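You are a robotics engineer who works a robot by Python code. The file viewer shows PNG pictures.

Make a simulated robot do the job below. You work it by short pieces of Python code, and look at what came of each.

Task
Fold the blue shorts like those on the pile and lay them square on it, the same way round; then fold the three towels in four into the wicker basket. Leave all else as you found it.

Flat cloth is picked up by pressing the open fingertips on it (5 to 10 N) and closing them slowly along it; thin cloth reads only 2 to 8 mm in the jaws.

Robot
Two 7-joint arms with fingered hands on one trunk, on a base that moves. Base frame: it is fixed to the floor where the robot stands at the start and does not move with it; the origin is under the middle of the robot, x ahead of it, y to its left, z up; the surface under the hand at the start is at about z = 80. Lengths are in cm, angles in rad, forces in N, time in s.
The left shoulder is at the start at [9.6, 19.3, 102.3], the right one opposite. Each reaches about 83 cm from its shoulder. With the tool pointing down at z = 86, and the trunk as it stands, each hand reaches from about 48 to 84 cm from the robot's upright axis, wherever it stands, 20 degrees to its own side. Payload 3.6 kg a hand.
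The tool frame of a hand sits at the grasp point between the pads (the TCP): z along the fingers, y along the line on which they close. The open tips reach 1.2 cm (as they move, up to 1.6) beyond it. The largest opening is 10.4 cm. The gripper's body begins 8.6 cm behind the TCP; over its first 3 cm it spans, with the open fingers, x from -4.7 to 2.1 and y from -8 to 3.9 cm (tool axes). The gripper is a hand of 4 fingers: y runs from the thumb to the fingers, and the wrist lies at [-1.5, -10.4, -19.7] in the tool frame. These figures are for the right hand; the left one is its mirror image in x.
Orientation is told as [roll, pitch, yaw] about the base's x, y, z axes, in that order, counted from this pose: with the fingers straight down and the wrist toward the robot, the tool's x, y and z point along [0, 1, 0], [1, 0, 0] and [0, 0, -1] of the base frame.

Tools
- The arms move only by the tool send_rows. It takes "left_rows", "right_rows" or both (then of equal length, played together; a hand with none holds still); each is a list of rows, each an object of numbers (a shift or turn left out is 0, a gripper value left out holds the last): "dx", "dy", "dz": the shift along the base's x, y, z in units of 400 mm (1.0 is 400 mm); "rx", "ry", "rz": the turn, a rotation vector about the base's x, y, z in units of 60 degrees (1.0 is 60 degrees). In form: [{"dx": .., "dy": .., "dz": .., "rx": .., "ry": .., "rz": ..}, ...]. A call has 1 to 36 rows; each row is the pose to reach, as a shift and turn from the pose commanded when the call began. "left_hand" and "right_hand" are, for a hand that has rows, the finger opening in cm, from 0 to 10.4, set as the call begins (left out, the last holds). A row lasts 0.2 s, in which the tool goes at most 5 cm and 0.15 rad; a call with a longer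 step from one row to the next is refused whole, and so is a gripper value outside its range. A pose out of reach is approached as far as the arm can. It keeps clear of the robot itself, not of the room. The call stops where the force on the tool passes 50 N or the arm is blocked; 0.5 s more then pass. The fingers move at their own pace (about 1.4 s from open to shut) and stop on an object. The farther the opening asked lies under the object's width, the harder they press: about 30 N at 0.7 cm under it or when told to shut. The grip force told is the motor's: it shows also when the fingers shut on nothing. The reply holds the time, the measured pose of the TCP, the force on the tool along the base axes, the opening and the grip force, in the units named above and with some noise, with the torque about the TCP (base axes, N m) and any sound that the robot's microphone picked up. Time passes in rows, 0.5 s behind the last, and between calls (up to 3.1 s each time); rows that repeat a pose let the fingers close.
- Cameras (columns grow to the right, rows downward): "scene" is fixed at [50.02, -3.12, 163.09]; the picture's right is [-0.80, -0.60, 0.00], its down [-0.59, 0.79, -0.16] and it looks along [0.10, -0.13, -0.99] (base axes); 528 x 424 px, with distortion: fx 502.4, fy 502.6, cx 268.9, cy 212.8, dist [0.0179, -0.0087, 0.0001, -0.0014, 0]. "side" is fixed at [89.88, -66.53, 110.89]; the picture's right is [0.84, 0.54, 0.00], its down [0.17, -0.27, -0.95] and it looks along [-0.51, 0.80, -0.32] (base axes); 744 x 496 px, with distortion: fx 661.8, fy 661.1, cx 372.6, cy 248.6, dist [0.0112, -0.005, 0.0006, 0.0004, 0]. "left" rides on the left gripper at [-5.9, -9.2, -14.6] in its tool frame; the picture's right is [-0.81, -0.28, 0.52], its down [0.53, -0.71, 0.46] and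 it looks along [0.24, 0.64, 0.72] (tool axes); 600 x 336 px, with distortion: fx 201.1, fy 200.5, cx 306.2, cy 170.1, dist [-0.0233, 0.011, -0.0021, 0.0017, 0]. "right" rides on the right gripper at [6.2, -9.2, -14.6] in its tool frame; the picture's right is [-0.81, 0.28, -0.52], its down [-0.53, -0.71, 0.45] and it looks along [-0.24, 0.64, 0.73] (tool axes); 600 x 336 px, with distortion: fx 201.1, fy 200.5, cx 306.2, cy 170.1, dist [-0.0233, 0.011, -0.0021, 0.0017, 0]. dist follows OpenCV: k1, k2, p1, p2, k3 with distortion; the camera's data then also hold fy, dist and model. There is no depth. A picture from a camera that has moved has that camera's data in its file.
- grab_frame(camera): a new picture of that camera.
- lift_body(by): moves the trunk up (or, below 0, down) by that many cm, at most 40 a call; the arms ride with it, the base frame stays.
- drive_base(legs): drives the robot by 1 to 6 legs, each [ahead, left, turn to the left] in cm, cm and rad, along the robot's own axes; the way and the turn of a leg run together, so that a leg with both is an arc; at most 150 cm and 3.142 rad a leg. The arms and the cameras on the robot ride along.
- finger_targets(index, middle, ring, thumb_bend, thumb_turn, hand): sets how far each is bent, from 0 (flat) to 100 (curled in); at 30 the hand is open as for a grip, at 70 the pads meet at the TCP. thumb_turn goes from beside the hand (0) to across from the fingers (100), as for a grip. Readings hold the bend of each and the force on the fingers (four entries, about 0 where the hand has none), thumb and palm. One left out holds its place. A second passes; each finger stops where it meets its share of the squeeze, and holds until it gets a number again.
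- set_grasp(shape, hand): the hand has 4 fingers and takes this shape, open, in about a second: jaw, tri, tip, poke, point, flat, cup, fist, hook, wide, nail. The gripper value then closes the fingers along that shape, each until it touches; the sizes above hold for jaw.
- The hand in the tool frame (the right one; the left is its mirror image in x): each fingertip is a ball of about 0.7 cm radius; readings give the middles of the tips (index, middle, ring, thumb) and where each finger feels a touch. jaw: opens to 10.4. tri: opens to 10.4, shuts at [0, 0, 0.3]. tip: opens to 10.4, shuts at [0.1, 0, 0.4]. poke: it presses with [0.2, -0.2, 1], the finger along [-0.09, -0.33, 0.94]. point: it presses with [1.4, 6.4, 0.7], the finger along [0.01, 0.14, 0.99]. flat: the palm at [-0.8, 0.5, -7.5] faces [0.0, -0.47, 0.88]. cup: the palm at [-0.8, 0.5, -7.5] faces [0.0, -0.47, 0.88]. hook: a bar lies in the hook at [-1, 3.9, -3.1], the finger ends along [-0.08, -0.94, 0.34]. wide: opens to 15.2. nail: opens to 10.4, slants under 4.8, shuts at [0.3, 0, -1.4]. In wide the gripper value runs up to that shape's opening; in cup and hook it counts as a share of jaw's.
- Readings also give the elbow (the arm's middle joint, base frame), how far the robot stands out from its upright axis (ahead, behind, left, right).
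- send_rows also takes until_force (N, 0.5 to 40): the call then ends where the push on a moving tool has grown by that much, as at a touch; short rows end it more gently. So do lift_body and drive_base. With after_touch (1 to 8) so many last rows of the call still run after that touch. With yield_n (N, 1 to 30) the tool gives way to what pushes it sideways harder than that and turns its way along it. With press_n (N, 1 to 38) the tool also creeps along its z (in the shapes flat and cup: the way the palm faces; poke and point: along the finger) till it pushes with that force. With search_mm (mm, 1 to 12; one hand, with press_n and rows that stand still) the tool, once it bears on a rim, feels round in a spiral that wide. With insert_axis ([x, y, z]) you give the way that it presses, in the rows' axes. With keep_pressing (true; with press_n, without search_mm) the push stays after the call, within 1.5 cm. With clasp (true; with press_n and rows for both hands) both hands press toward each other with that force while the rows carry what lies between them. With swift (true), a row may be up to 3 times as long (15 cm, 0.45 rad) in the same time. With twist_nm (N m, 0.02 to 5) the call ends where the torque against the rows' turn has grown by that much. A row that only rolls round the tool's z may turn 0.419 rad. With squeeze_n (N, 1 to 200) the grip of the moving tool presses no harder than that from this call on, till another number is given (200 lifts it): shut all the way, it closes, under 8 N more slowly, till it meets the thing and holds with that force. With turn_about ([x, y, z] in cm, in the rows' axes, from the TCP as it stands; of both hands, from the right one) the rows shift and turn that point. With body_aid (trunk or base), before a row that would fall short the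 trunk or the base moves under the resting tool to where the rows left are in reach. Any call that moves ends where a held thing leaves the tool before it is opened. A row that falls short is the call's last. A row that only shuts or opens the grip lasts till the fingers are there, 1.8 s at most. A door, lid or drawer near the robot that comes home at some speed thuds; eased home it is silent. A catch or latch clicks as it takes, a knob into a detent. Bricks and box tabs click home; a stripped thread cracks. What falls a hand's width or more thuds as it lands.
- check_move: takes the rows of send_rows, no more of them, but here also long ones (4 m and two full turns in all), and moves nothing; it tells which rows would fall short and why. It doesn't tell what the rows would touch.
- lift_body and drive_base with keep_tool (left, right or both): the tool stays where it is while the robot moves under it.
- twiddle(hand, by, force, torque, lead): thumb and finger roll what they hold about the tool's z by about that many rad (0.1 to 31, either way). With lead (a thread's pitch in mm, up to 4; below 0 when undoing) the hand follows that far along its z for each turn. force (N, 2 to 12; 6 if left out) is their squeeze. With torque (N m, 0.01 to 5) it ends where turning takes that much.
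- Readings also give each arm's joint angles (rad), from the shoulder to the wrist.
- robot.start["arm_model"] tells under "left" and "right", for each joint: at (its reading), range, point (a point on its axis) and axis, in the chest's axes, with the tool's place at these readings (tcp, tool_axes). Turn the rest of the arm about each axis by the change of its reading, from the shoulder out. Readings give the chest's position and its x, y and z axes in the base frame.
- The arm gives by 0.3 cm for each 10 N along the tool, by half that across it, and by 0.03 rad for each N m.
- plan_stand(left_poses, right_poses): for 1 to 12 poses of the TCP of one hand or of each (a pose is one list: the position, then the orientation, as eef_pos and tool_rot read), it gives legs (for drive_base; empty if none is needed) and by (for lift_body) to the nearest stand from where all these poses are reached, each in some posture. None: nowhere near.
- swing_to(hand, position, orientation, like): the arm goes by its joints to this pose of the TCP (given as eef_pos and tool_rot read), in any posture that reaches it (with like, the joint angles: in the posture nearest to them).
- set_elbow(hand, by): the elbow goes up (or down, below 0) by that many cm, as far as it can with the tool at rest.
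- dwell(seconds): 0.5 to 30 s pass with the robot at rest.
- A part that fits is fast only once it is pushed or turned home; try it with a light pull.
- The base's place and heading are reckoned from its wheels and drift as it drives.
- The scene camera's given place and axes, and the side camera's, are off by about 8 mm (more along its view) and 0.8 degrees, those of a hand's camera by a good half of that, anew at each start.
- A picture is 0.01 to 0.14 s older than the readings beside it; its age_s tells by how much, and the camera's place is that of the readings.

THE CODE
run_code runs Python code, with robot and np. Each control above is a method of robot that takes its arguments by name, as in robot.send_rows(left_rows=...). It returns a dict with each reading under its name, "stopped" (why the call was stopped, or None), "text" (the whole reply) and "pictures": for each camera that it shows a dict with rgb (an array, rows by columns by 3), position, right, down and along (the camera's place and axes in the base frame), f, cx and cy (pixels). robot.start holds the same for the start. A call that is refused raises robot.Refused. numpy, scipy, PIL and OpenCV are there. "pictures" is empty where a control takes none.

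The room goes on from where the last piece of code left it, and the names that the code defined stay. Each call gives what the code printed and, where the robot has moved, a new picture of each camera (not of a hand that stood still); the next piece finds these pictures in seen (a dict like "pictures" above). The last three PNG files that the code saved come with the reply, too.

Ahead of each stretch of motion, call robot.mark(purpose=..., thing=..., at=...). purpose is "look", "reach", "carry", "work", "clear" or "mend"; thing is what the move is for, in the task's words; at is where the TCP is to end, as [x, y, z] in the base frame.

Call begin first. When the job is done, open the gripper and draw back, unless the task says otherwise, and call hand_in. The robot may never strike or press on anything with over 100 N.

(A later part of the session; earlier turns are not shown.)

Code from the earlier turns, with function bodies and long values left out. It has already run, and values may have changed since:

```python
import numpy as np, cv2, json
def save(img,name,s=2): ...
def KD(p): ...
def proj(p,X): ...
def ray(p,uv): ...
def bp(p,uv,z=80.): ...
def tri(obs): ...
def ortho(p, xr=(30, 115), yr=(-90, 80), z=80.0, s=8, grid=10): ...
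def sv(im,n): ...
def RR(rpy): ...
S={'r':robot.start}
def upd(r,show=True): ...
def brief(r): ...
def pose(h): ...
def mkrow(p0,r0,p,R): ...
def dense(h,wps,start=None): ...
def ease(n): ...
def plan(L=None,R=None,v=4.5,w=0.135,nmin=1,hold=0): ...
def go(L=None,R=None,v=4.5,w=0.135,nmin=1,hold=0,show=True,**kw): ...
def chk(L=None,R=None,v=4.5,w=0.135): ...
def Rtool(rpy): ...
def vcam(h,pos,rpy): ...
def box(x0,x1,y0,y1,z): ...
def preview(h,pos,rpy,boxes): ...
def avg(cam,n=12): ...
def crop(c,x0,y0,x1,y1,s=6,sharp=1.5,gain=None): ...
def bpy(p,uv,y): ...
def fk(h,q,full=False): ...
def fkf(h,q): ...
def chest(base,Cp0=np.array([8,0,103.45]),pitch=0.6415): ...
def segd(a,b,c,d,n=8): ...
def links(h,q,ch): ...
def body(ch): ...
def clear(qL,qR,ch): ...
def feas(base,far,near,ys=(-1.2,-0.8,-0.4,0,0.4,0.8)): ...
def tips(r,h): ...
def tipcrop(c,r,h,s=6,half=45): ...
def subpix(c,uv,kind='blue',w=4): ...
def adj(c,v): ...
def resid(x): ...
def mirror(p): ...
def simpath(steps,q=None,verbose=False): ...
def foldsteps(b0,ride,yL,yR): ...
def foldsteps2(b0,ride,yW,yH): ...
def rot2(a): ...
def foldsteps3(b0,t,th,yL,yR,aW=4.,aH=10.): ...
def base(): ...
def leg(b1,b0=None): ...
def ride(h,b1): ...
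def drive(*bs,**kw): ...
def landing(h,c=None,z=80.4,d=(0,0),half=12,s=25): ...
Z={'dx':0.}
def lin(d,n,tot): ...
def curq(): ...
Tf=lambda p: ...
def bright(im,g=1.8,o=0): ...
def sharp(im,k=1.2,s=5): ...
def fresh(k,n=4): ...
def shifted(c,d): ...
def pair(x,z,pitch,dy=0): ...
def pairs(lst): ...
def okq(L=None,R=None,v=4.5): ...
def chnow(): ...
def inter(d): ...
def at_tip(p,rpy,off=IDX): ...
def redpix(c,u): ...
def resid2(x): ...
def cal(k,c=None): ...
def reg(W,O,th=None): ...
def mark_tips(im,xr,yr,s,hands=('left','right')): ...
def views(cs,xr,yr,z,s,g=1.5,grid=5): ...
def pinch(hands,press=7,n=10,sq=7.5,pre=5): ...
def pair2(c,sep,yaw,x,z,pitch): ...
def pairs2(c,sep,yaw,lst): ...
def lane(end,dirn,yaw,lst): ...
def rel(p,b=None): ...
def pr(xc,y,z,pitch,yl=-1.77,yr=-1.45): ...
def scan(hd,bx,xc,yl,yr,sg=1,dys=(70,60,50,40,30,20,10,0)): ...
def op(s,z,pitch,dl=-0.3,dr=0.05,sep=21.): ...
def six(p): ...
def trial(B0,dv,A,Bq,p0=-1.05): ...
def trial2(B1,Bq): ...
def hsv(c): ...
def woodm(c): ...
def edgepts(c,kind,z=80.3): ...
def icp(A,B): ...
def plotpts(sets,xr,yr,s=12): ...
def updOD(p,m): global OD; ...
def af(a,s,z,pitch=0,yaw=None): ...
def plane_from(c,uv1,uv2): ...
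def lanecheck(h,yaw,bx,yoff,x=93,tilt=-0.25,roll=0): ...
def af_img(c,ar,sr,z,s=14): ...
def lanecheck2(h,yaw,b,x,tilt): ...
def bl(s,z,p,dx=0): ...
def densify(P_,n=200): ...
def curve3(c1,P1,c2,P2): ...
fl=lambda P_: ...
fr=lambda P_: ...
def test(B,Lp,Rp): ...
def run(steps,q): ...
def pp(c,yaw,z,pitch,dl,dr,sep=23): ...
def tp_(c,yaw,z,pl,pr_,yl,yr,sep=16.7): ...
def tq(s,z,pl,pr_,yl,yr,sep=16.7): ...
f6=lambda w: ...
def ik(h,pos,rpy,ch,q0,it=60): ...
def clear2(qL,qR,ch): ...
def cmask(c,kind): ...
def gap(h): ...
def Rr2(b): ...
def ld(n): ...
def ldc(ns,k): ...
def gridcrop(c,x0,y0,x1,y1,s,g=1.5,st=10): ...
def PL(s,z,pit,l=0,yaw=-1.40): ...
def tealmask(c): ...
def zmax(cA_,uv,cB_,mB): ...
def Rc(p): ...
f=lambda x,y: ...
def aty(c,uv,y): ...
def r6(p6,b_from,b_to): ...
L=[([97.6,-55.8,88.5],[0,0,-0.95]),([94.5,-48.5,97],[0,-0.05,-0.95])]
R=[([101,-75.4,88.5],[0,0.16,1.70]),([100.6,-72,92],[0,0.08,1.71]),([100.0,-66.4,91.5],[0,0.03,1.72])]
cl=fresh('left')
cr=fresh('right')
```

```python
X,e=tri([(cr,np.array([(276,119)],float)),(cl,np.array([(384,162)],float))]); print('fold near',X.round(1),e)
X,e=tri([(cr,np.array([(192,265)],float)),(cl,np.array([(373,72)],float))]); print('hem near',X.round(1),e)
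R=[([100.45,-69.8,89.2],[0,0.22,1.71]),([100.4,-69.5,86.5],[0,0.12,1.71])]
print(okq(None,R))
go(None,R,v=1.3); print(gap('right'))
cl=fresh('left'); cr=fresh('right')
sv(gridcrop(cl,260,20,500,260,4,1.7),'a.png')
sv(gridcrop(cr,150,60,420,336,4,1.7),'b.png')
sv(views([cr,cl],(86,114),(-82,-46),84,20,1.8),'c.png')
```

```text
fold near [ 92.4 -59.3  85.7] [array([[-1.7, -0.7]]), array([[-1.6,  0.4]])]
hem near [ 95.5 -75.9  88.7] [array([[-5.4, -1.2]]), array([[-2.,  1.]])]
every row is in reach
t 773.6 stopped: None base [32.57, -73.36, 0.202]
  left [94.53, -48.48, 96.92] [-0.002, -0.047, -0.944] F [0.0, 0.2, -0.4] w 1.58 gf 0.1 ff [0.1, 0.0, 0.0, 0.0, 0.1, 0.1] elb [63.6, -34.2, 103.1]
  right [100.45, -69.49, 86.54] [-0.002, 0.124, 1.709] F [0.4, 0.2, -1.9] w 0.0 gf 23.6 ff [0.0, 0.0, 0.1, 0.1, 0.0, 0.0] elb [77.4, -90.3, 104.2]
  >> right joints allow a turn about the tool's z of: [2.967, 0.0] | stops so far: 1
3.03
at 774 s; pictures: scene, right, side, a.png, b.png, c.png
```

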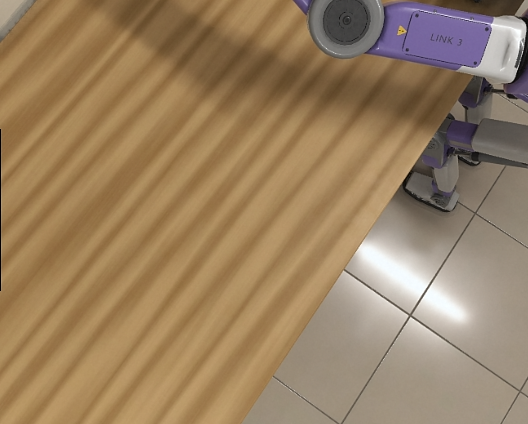

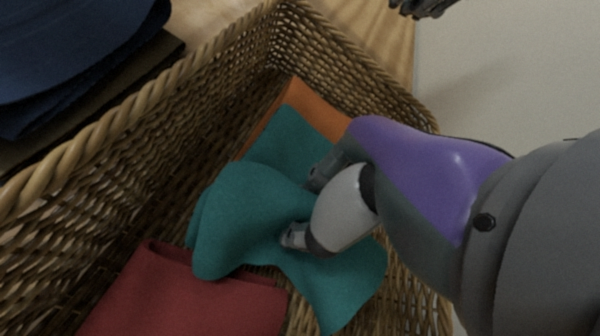

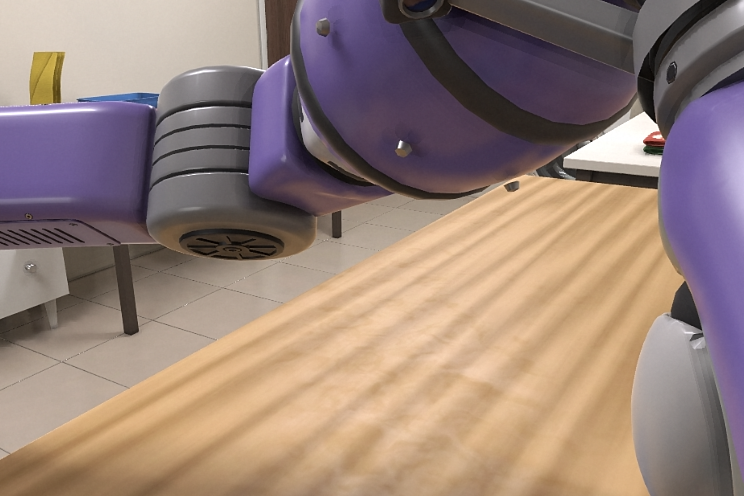

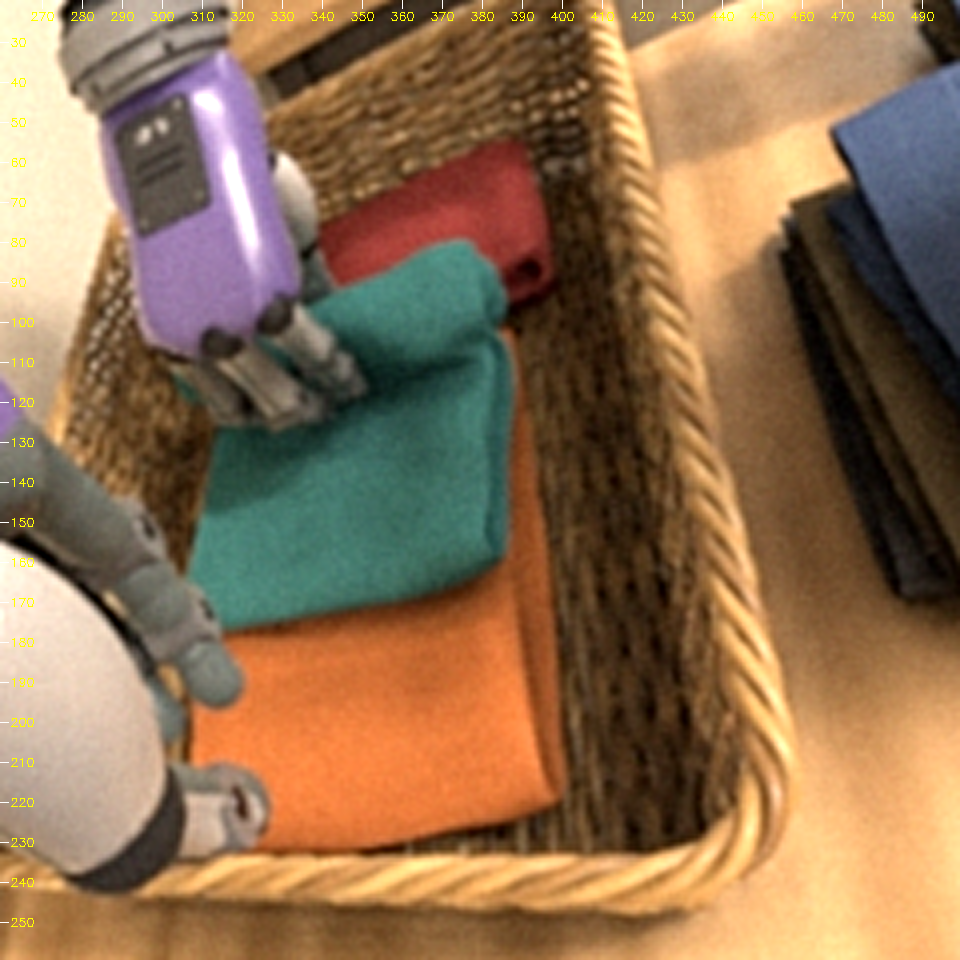

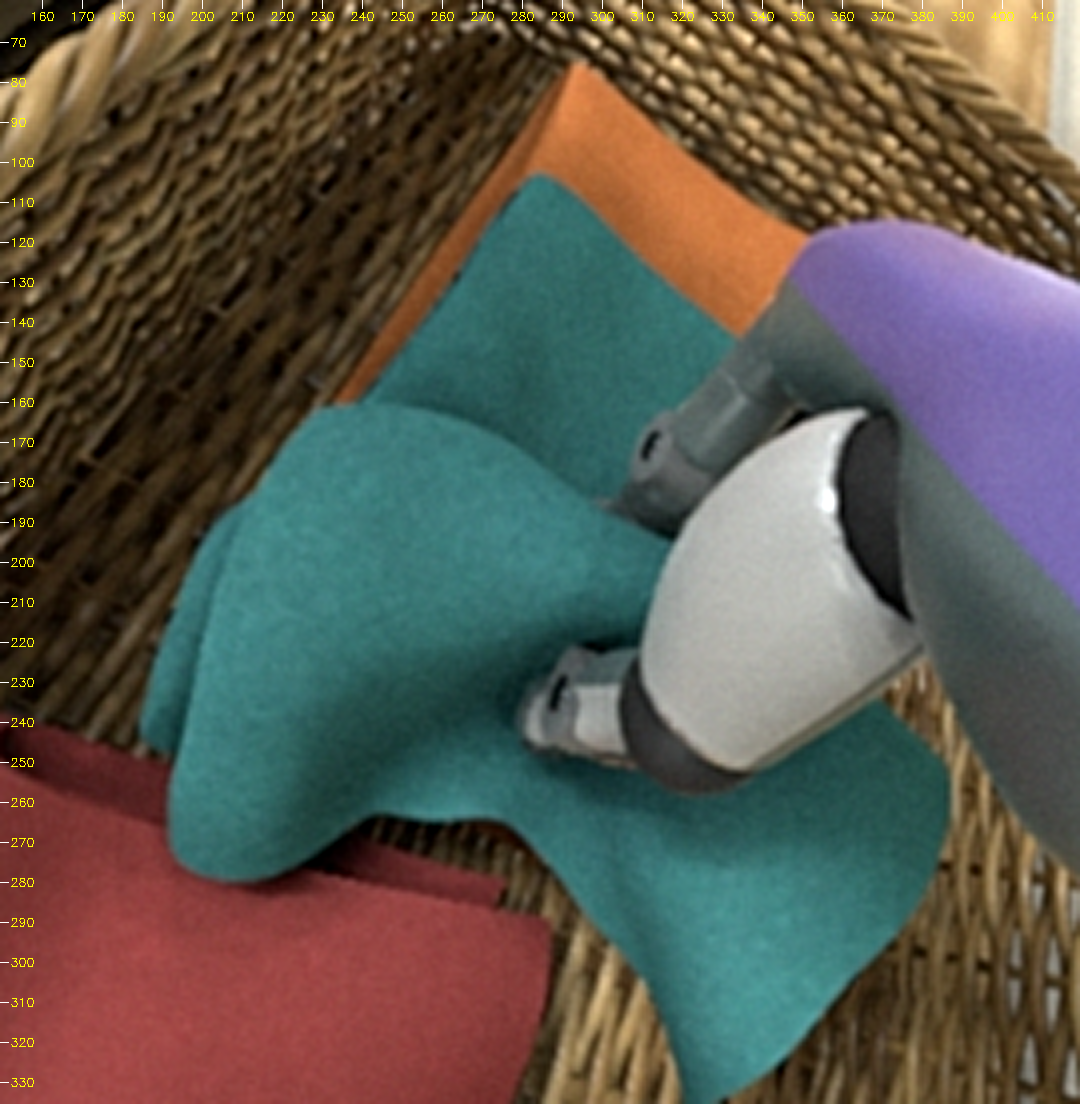

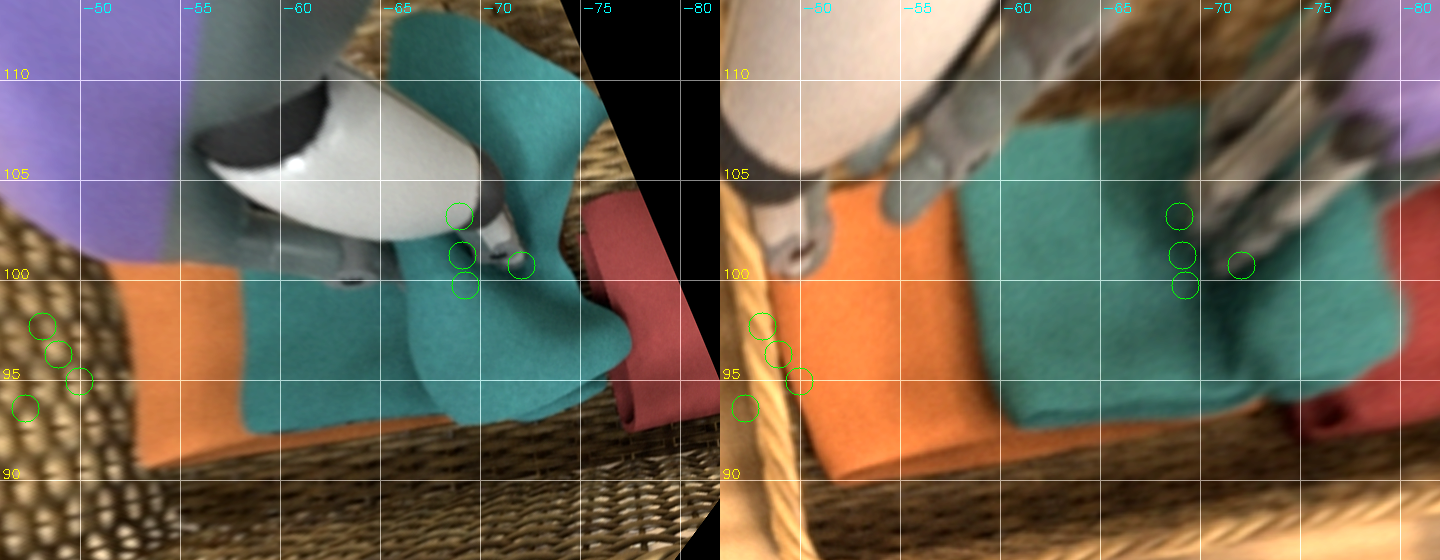

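```python
robot.mark(purpose='clear',thing='teal towel',at=[101.3,-77,93])
go(None,[([100.45,-69.5,86.8],[0,0.1,1.71])],nmin=4,right_hand=7.0,squeeze_n=200)
L=[([97.5,-54,94],[0,-0.15,-1.15]),([99.2,-59.3,89],[0,-0.28,-1.30])]
R=[([100.5,-70,91.5],[0,0.1,1.71]),([101.3,-77,94],[0,0.05,1.70])]
b0=base()
run([(b0,list(pose('left')[0])+list(pose('left')[1]),list(pose('right')[0])+list(pose('right')[1])),(b0,L[0][0]+L[0][1],R[0][0]+R[0][1]),(b0,L[1][0]+L[1][1],R[1][0]+R[1][1]),(b0,[99.3,-60,84.5,0,-0.3,-1.3],R[1][0]+R[1][1]),(b0,[98,-52,88,0,-0.1,-1.3],R[1][0]+R[1][1])],curq())
print(okq(L,R))
cl=fresh('left'); cr=fresh('right')
sv(gridcrop(cl,260,20,500,260,4,1.7),'a.png')
sv(gridcrop(cr,150,60,420,336,4,1.7),'b.png')
```

```text
t 774.7 stopped: None base [32.57, -73.36, 0.202]
  left [94.53, -48.48, 96.92] [0.0, -0.047, -0.944] F [0.0, 0.3, -0.3] w 1.58 gf 0.1 ff [0.0, 0.0, 0.0, 0.0, 0.1, 0.1] elb [63.6, -34.2, 103.1]
  right [100.43, -69.48, 86.78] [0.005, 0.098, 1.71] F [0.2, 0.7, -1.8] w 7.06 gf 0.0 ff [0.1, 0.0, 0.0, 0.0, 0.0, 0.0] elb [77.4, -90.4, 104.1]
  >> right joints allow a turn about the tool's z of: [2.967, 0.0] | stops so far: 1
[ 32.6 -73.4   0.2] [ 95. -48.  97.] [0. 0.] [13.9 19.7] [[63.0, -34.0, 103.0], [77.0, -90.0, 104.0]] [ 2.2  0.5 -1.   1.1  1.7 -1.5 -0.6] [ 2.3  0.3 -1.5  0.6  2.  -1.5 -1.2]
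[ 32.6 -73.4   0.2] [ 98. -54.  94.] [0. 0.] [ 8.5 17.9] [[66.0, -39.0, 102.0], [77.0, -89.0, 107.0]] [ 2.2  0.3 -0.9  0.8  1.7 -1.5 -0.9] [ 2.4  0.2 -1.5  0.5  2.  -1.6 -1.2]
[ 32.6 -73.4   0.2] [ 99. -59.  89.] [0. 0.] [10.5 19.9] [[68.0, -43.0, 100.0], [77.0, -93.0, 108.0]] [ 2.1  0.2 -0.9  0.6  1.8 -1.4 -1.2] [ 2.4  0.4 -1.4  0.5  2.1 -1.6 -1.3]
[ 32.6 -73.4   0.2] [ 99. -60.  84.] [0. 0.] [11.6 19.9] [[68.0, -43.0, 97.0], [77.0, -93.0, 108.0]] [ 2.   0.2 -0.9  0.6  1.8 -1.4 -1.2] [ 2.4  0.4 -1.4  0.5  2.1 -1.6 -1.3]
[ 32.6 -73.4   0.2] [ 98 -52  88] [0. 0.] [17.9 19.9] [[68.0, -42.0, 102.0], [77.0, -93.0, 108.0]] [ 2.1  0.2 -1.   0.5  1.7 -1.5 -1.2] [ 2.4  0.4 -1.4  0.5  2.1 -1.6 -1.3]
every row is in reach
at 775 s; pictures: scene, right, side, a.png, b.png
```

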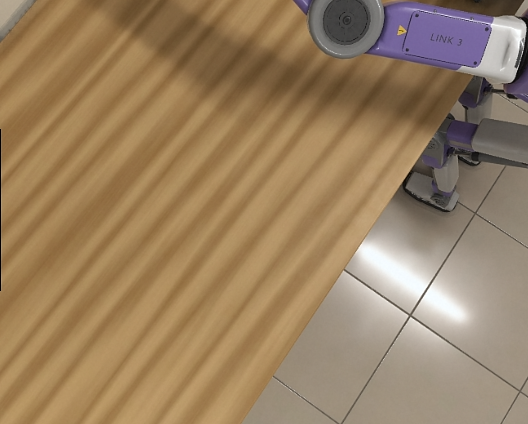

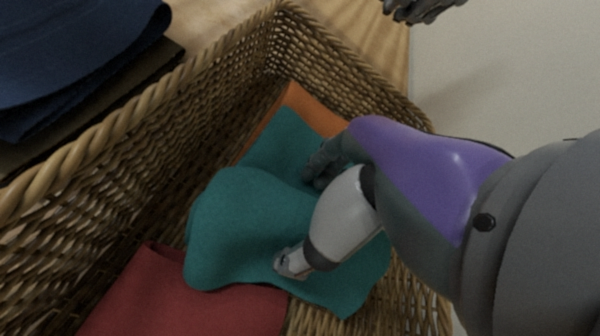

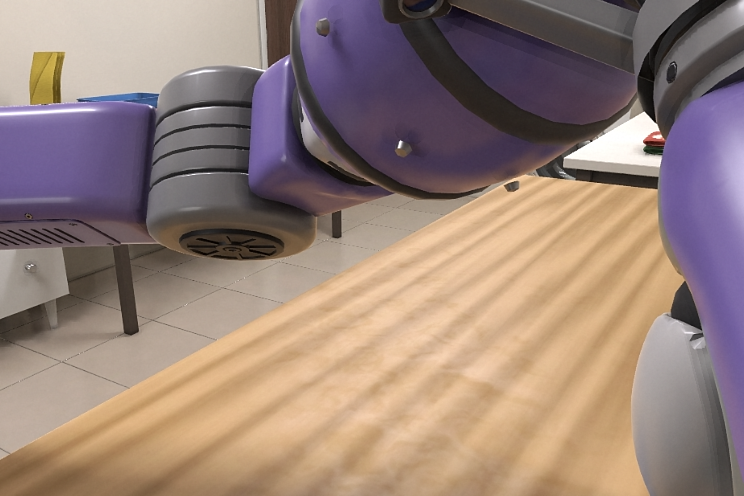

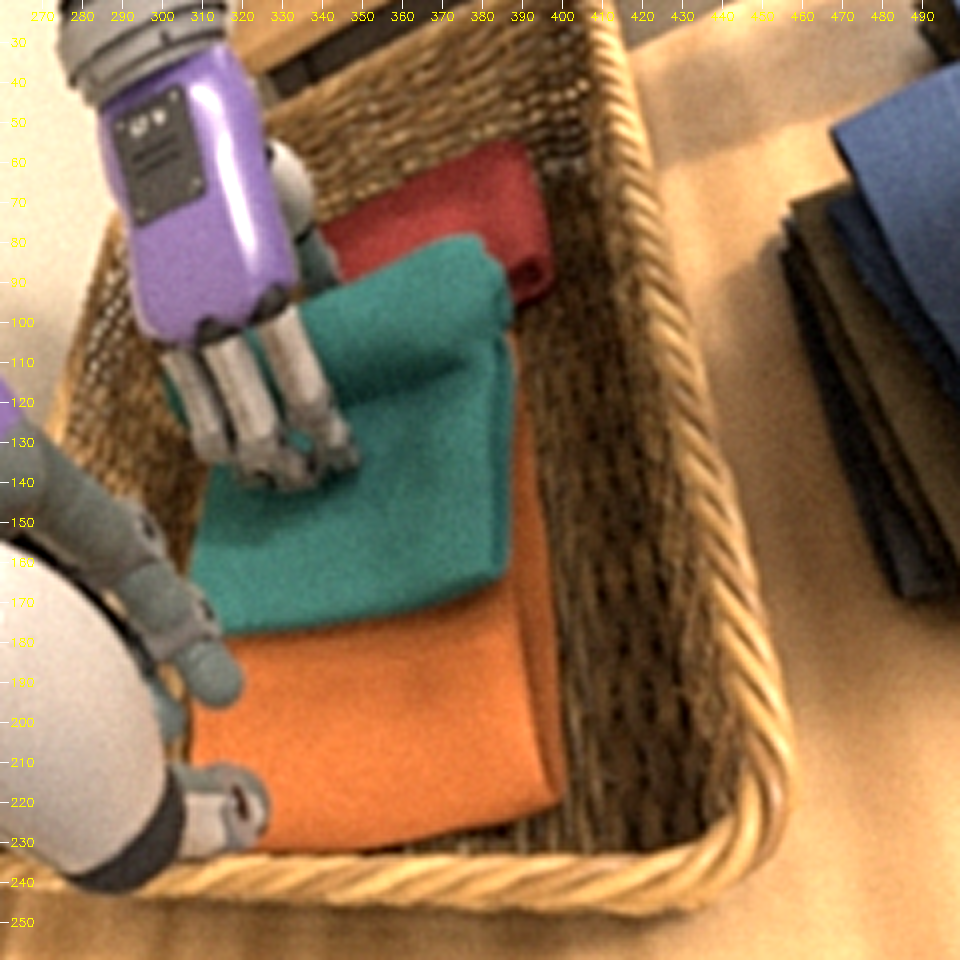

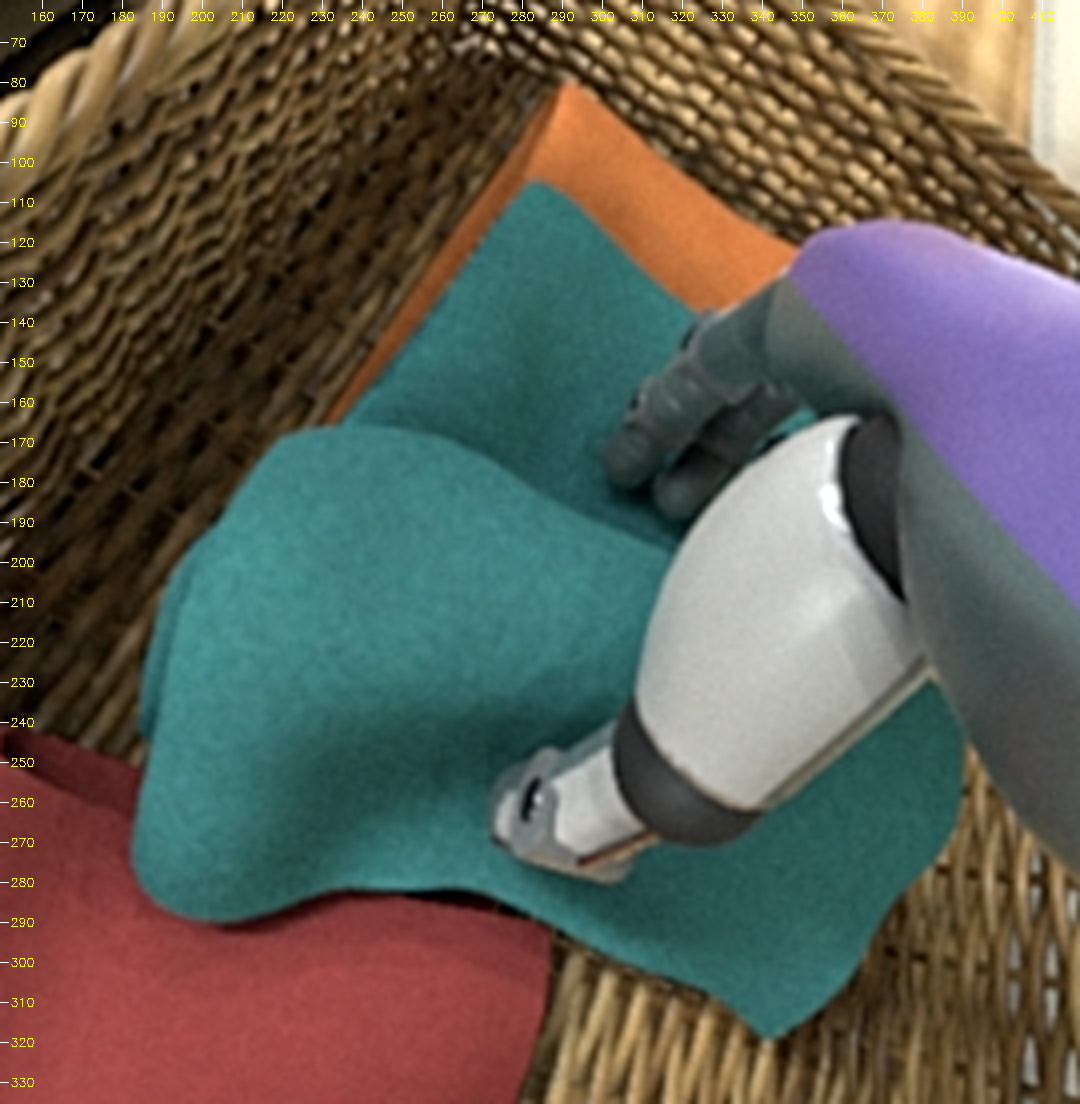

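```python
robot.mark(purpose='reach',thing='teal towel',at=[99.3,-60,84.6])
if okq(L,R).startswith('every'):
    go(L,R,v=2.5,left_hand=5.2)
    print(tips(S['r'],'left').round(1))
    cl=fresh('left'); cr=fresh('right')
    sv(gridcrop(cl,220,40,480,320,4,1.7),'a.png')
    sv(gridcrop(cr,190,40,420,270,4,1.7),'b.png')
    sv(views([cr,cl],(86,114),(-82,-46),83.8,20,1.8),'c.png')
```

```text
t 776.9 stopped: None base [32.57, -73.36, 0.202]
  left [99.14, -59.27, 89.05] [0.003, -0.276, -1.307] F [0.1, 0.7, -0.3] w 5.11 gf 0.0 ff [0.0, 0.0, 0.0, 0.0, 0.1, 0.0] elb [68.1, -43.3, 99.6]
  right [101.32, -77.01, 94.02] [-0.005, 0.052, 1.702] F [0.1, 0.6, -2.1] w 7.02 gf 0.1 ff [0.1, 0.0, 0.1, 0.0, 0.0, 0.0] elb [76.8, -93.7, 107.5]
  >> left joints allow a turn about the tool's z of: [0.0, -2.793] | right joints allow a turn about the tool's z of: [3.142, 0.0] | stops so far: 1
[[ 99.5 -62.6  89.6]
 [101.1 -62.1  89.6]
 [102.6 -61.6  89.9]
 [ 98.3 -56.2  87.8]]
at 777 s; pictures: scene, right, left, side, a.png, b.png, c.png
```

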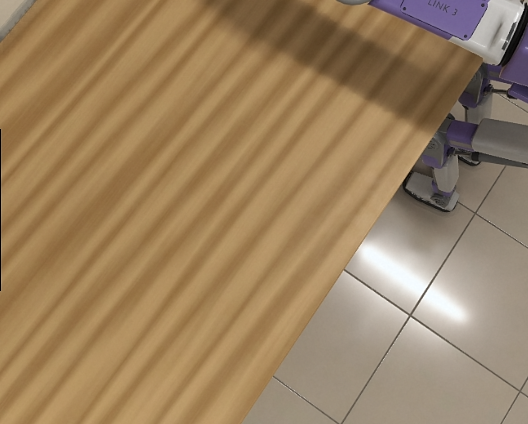

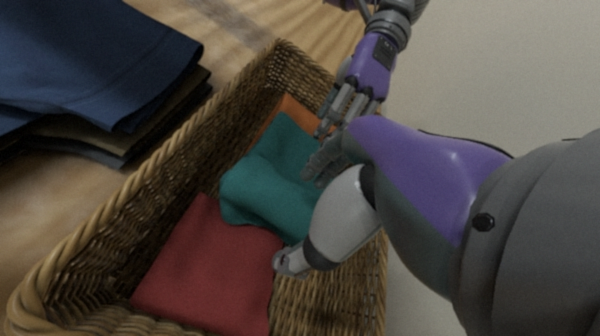

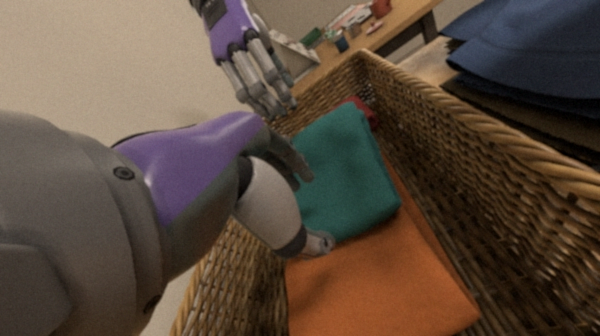

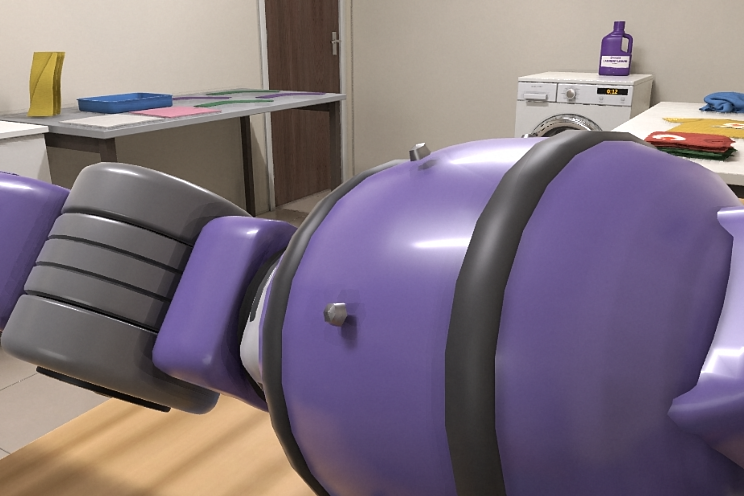

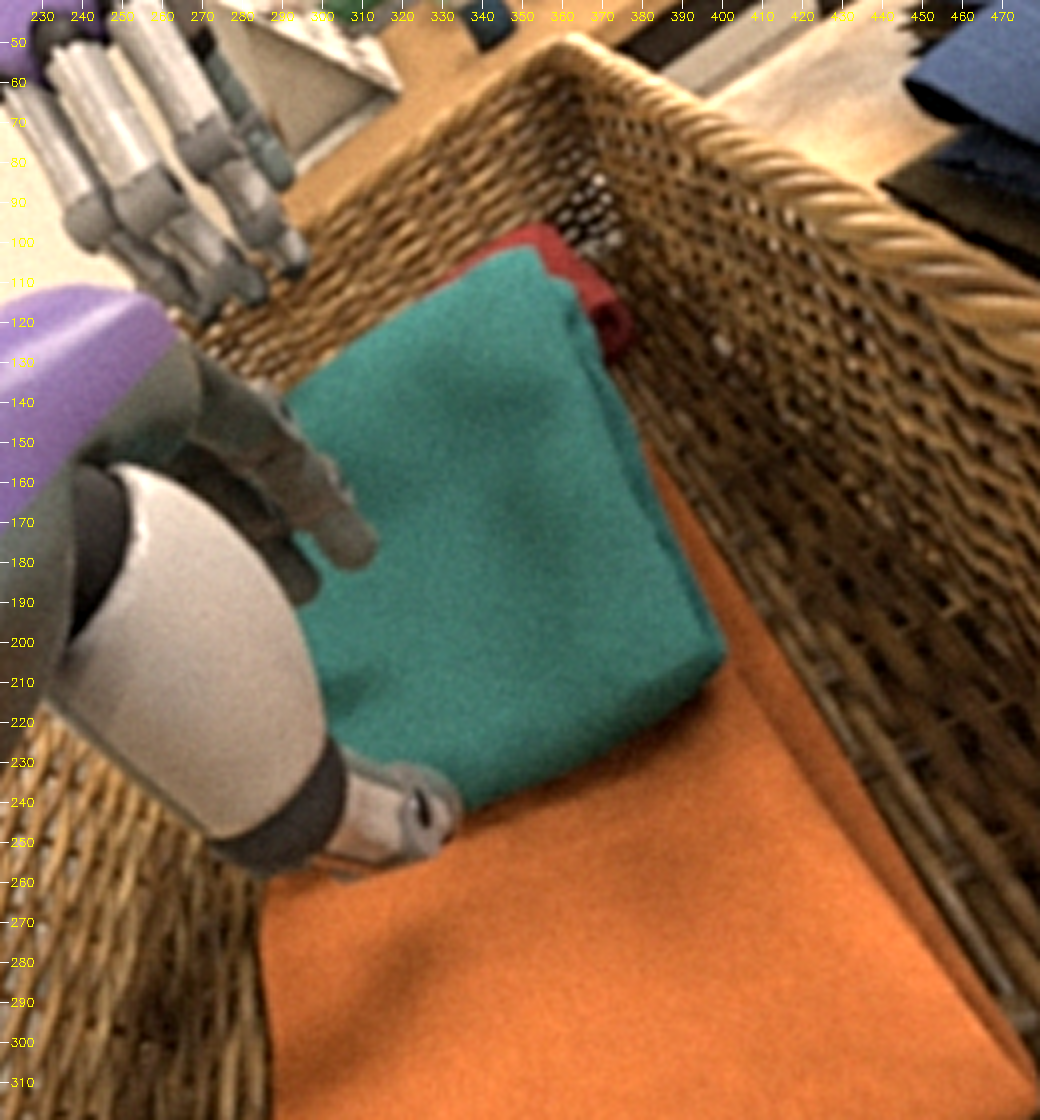

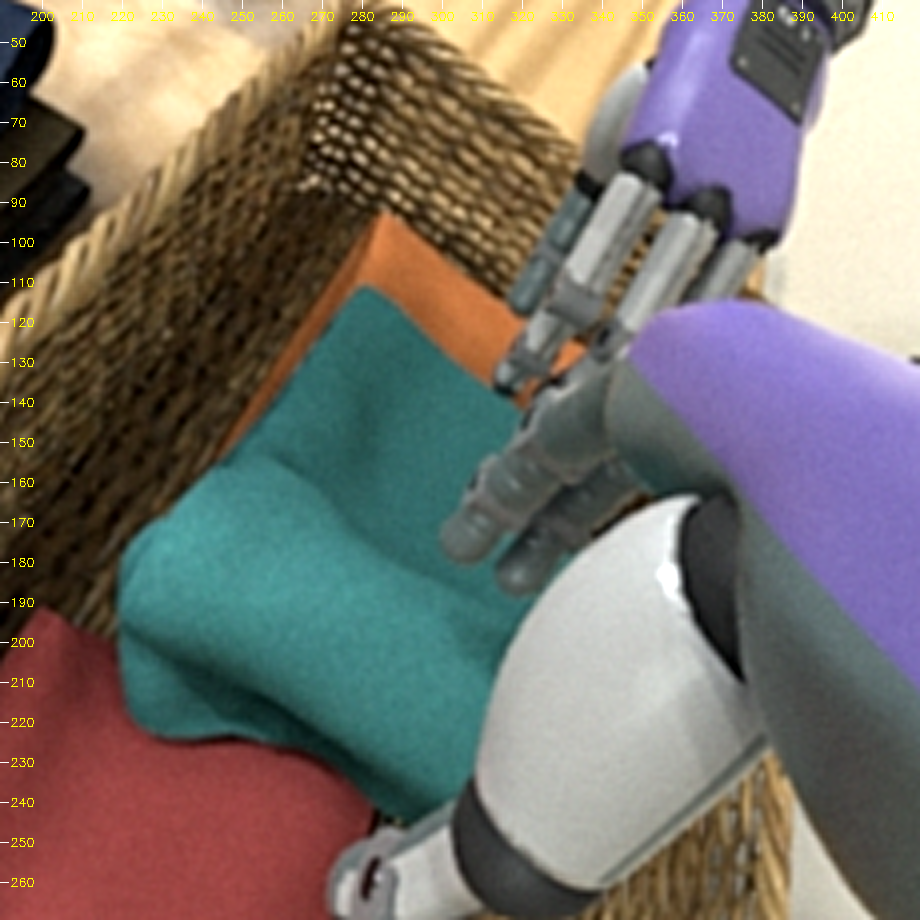

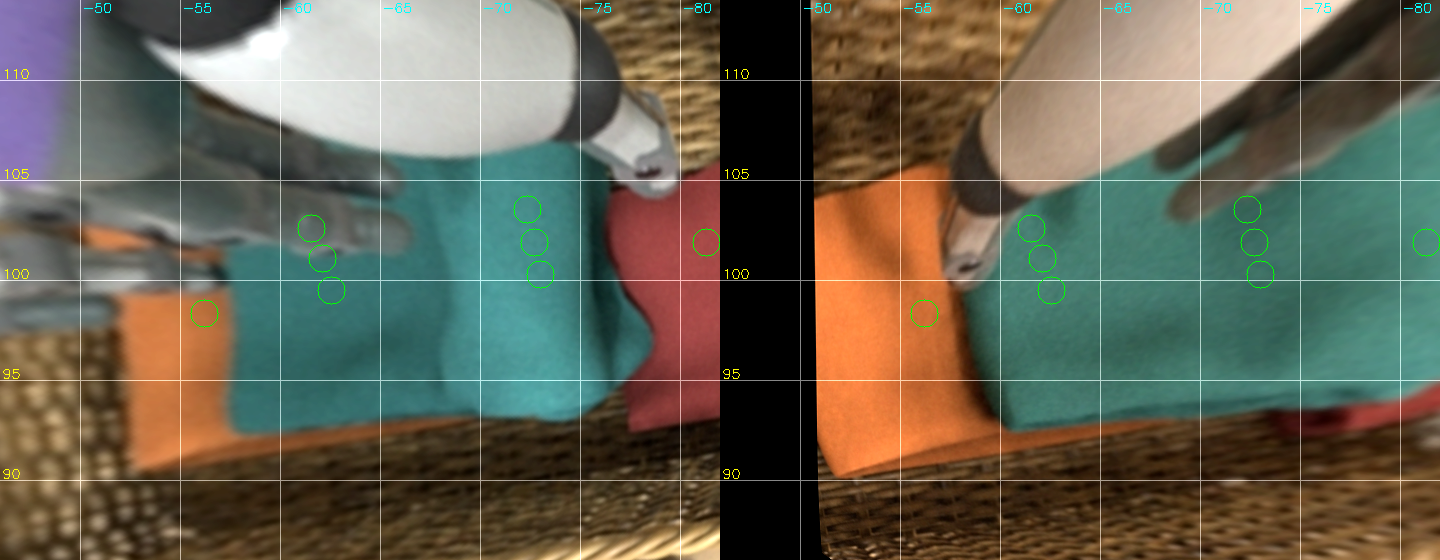

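```python
L=[([99.4,-60.1,87],[0,-0.24,-1.31]),([99.5,-60.4,84.6],[0,-0.22,-1.31])]
print(okq(L))
go(L,v=1.2,left_hand=6.2,hold=1)
print(tips(S['r'],'left').round(1))
cl=fresh('left'); sv(gridcrop(cl,240,100,440,320,4,1.7),'a.png')
cr=fresh('right'); sv(gridcrop(cr,230,60,400,220,5,1.7),'b.png')
```

```text
every row is in reach
t 778.5 stopped: None base [32.57, -73.36, 0.202]
  left [99.53, -60.4, 84.6] [-0.004, -0.225, -1.304] F [0.1, 0.2, 0.7] w 5.9 gf 0.1 ff [0.0, 0.0, 0.0, 0.1, 0.0, 0.1] elb [68.4, -44.9, 98.3]
  right [101.31, -77.03, 94.0] [0.0, 0.047, 1.702] F [0.4, 0.7, -2.0] w 7.02 gf 0.1 ff [0.1, 0.1, 0.0, 0.0, 0.1, 0.1] elb [76.8, -93.5, 107.4]
  >> left joints allow a turn about the tool's z of: [0.0, -2.793] | stops so far: 1
[[100.1 -64.2  85.1]
 [101.6 -63.9  84.9]
 [103.2 -63.3  85.4]
 [ 98.6 -56.8  83.5]]
at 779 s; pictures: scene, left, side, a.png, b.png
```

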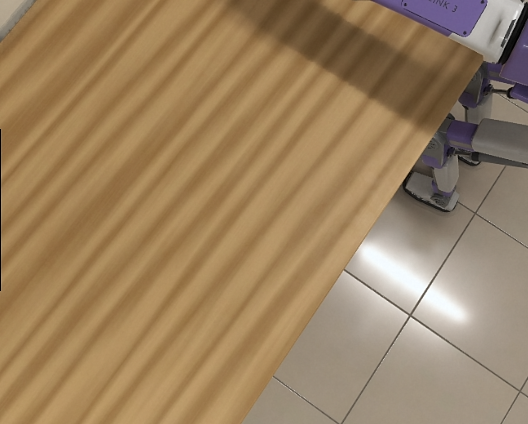

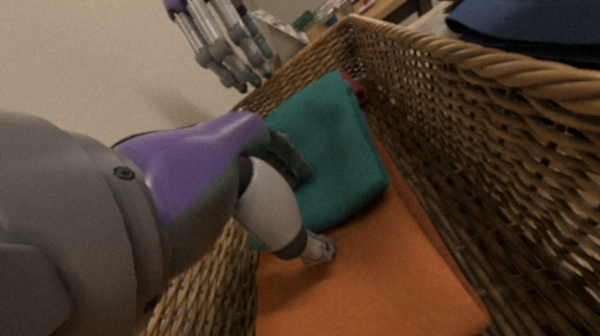

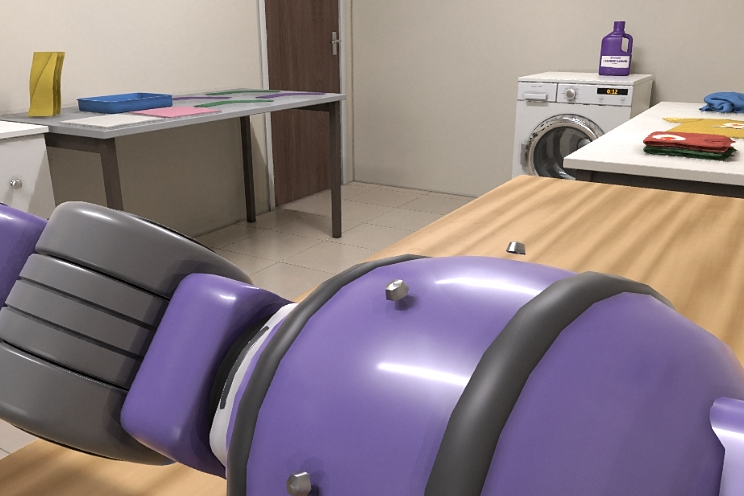

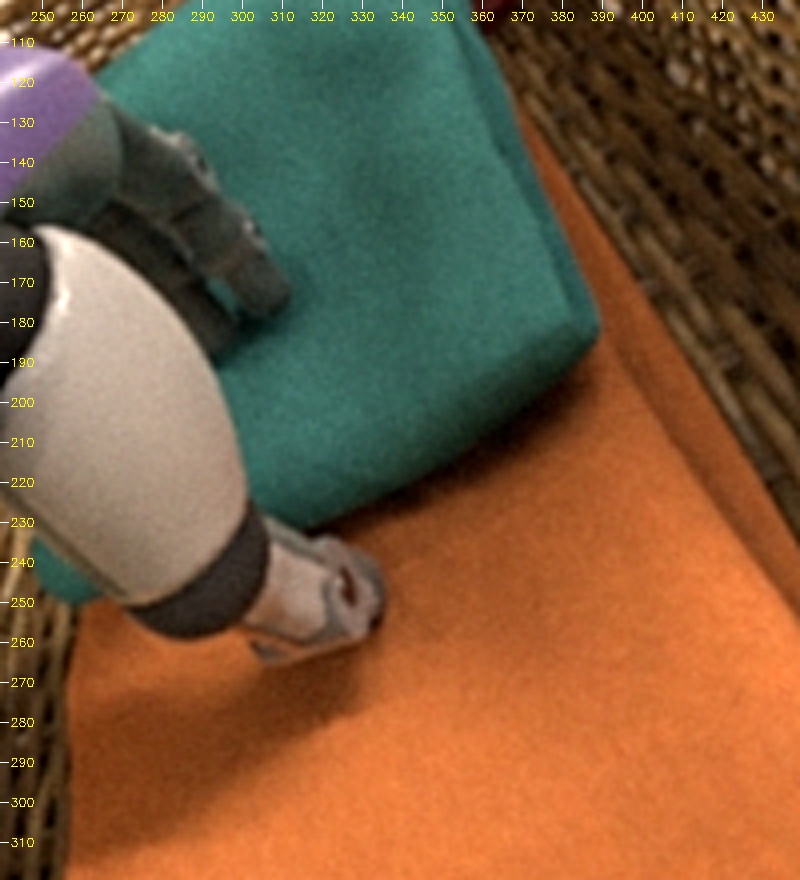

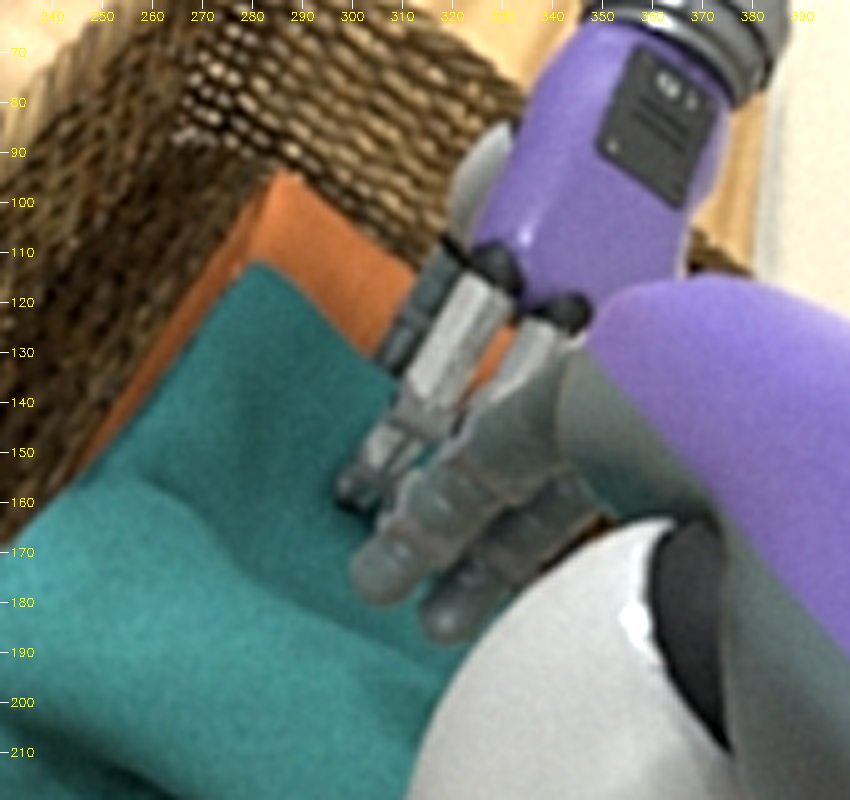

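```python
rows=[{'dx':0.258*2.4*s/40,'dy':-0.966*2.4*s/40,'dz':0.35*s/40} for s in np.r_[np.linspace(0.1,1,10),1,1,1]]
upd(robot.send_rows(left_rows=rows,left_hand=0,squeeze_n=24)); print(gap('left'))
print(tips(S['r'],'left').round(1))
cl=fresh('left'); sv(gridcrop(cl,240,100,440,320,4,1.7),'a.png')
cr=fresh('right'); sv(gridcrop(cr,200,60,400,260,5,1.7),'b.png')
```

```text
t 781.6 stopped: None base [32.56, -73.36, 0.202]
  left [100.12, -62.74, 85.03] [-0.002, -0.223, -1.305] F [0.2, 1.1, 2.0] w 0.22 gf 23.8 ff [0.0, 0.0, 0.0, 0.1, 0.0, 0.1] elb [69.0, -47.0, 99.2]
  right [101.3, -77.03, 94.0] [0.0, 0.047, 1.702] F [0.4, 0.4, -2.4] w 7.02 gf 0.1 ff [0.0, 0.0, 0.1, 0.0, 0.0, 0.1] elb [76.8, -93.5, 107.4]
  >> left joints allow a turn about the tool's z of: [0.0, -2.618] | stops so far: 1
2.18
[[ 99.7 -63.3  84.7]
 [101.1 -62.9  84.7]
 [102.9 -62.2  84.9]
 [ 99.9 -61.2  84.3]]
at 782 s; pictures: scene, left, side, a.png, b.png
```

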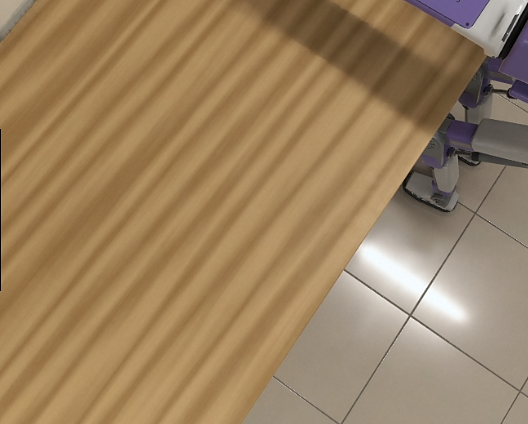

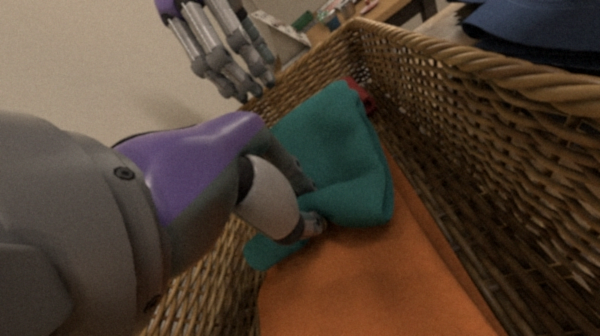

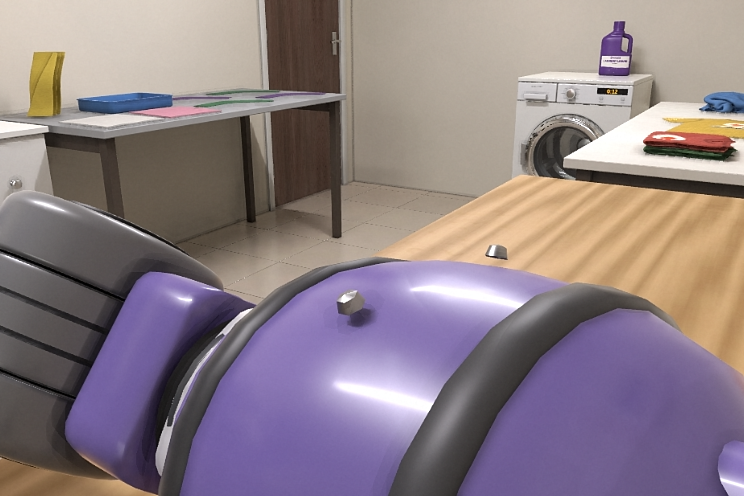

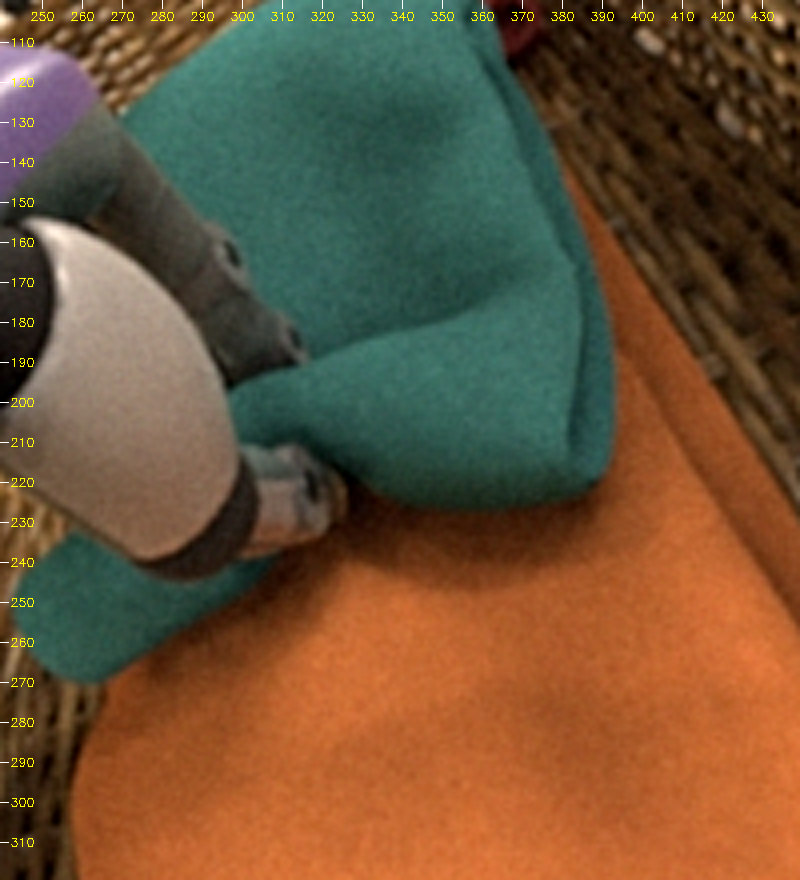

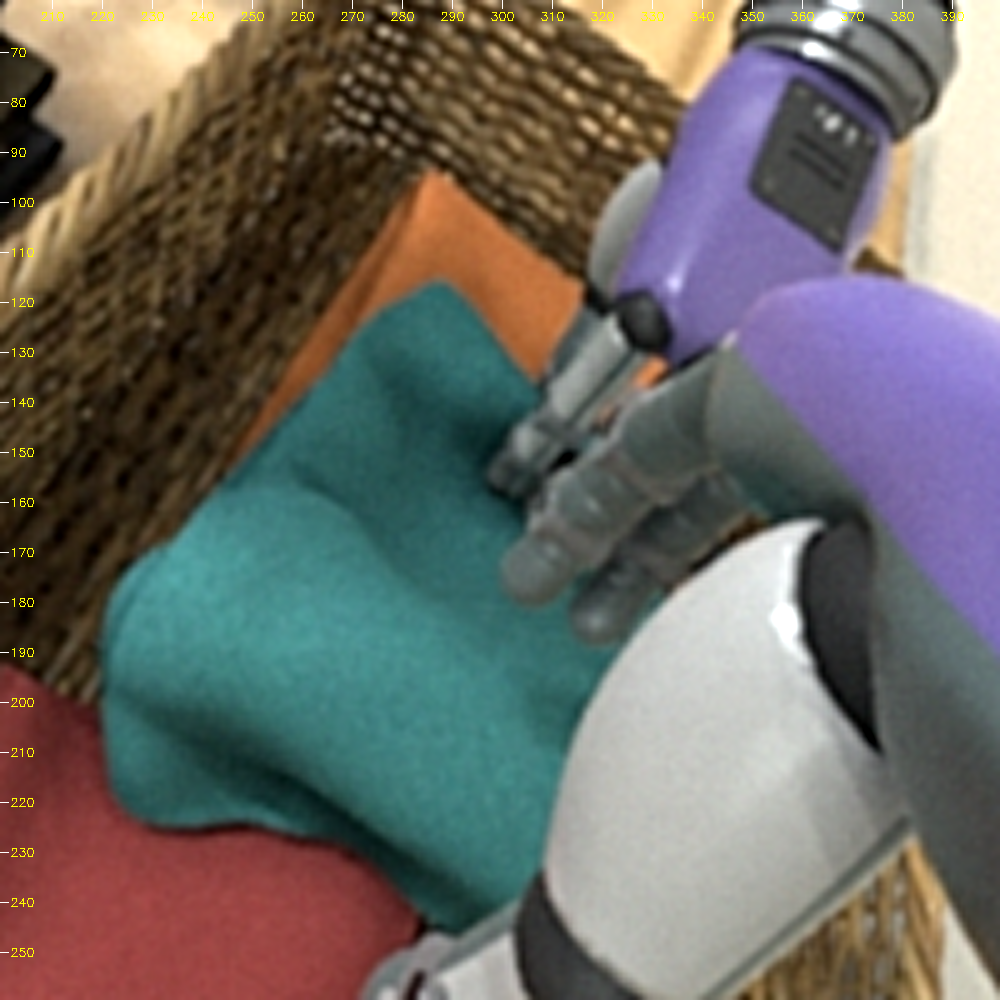

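```python
robot.mark(purpose='work',thing='teal towel',at=[99,-56.7,87.3])
L=[([100.0,-62.2,86.8],[0,-0.22,-1.31]),([99.0,-56.7,87.3],[0,-0.2,-1.33])]
print(okq(L))
go(L,v=1.0); print(gap('left'))
cl=fresh('left'); sv(gridcrop(cl,240,40,460,320,4,1.7),'a.png')
cr=fresh('right'); sv(gridcrop(cr,180,60,400,280,5,1.7),'b.png')
sv(views([cr,cl],(86,114),(-82,-46),84,20,1.8),'c.png')
```

```text
every row is in reach
t 784.5 stopped: None base [32.57, -73.36, 0.202]
  left [98.98, -56.68, 87.19] [-0.002, -0.204, -1.333] F [0.1, -0.1, -0.5] w 0.0 gf 24.3 ff [0.1, 0.0, 0.1, 0.0, 0.1, 0.0] elb [68.5, -44.2, 100.9]
  right [101.3, -77.04, 93.99] [0.0, 0.047, 1.702] F [0.0, 0.6, -1.9] w 7.02 gf 0.1 ff [0.1, 0.0, 0.1, 0.1, 0.0, 0.0] elb [76.8, -93.6, 107.4]
  >> left joints allow a turn about the tool's z of: [0.0, -2.967] | stops so far: 1
2.19
at 785 s; pictures: scene, left, side, a.png, b.png, c.png
```

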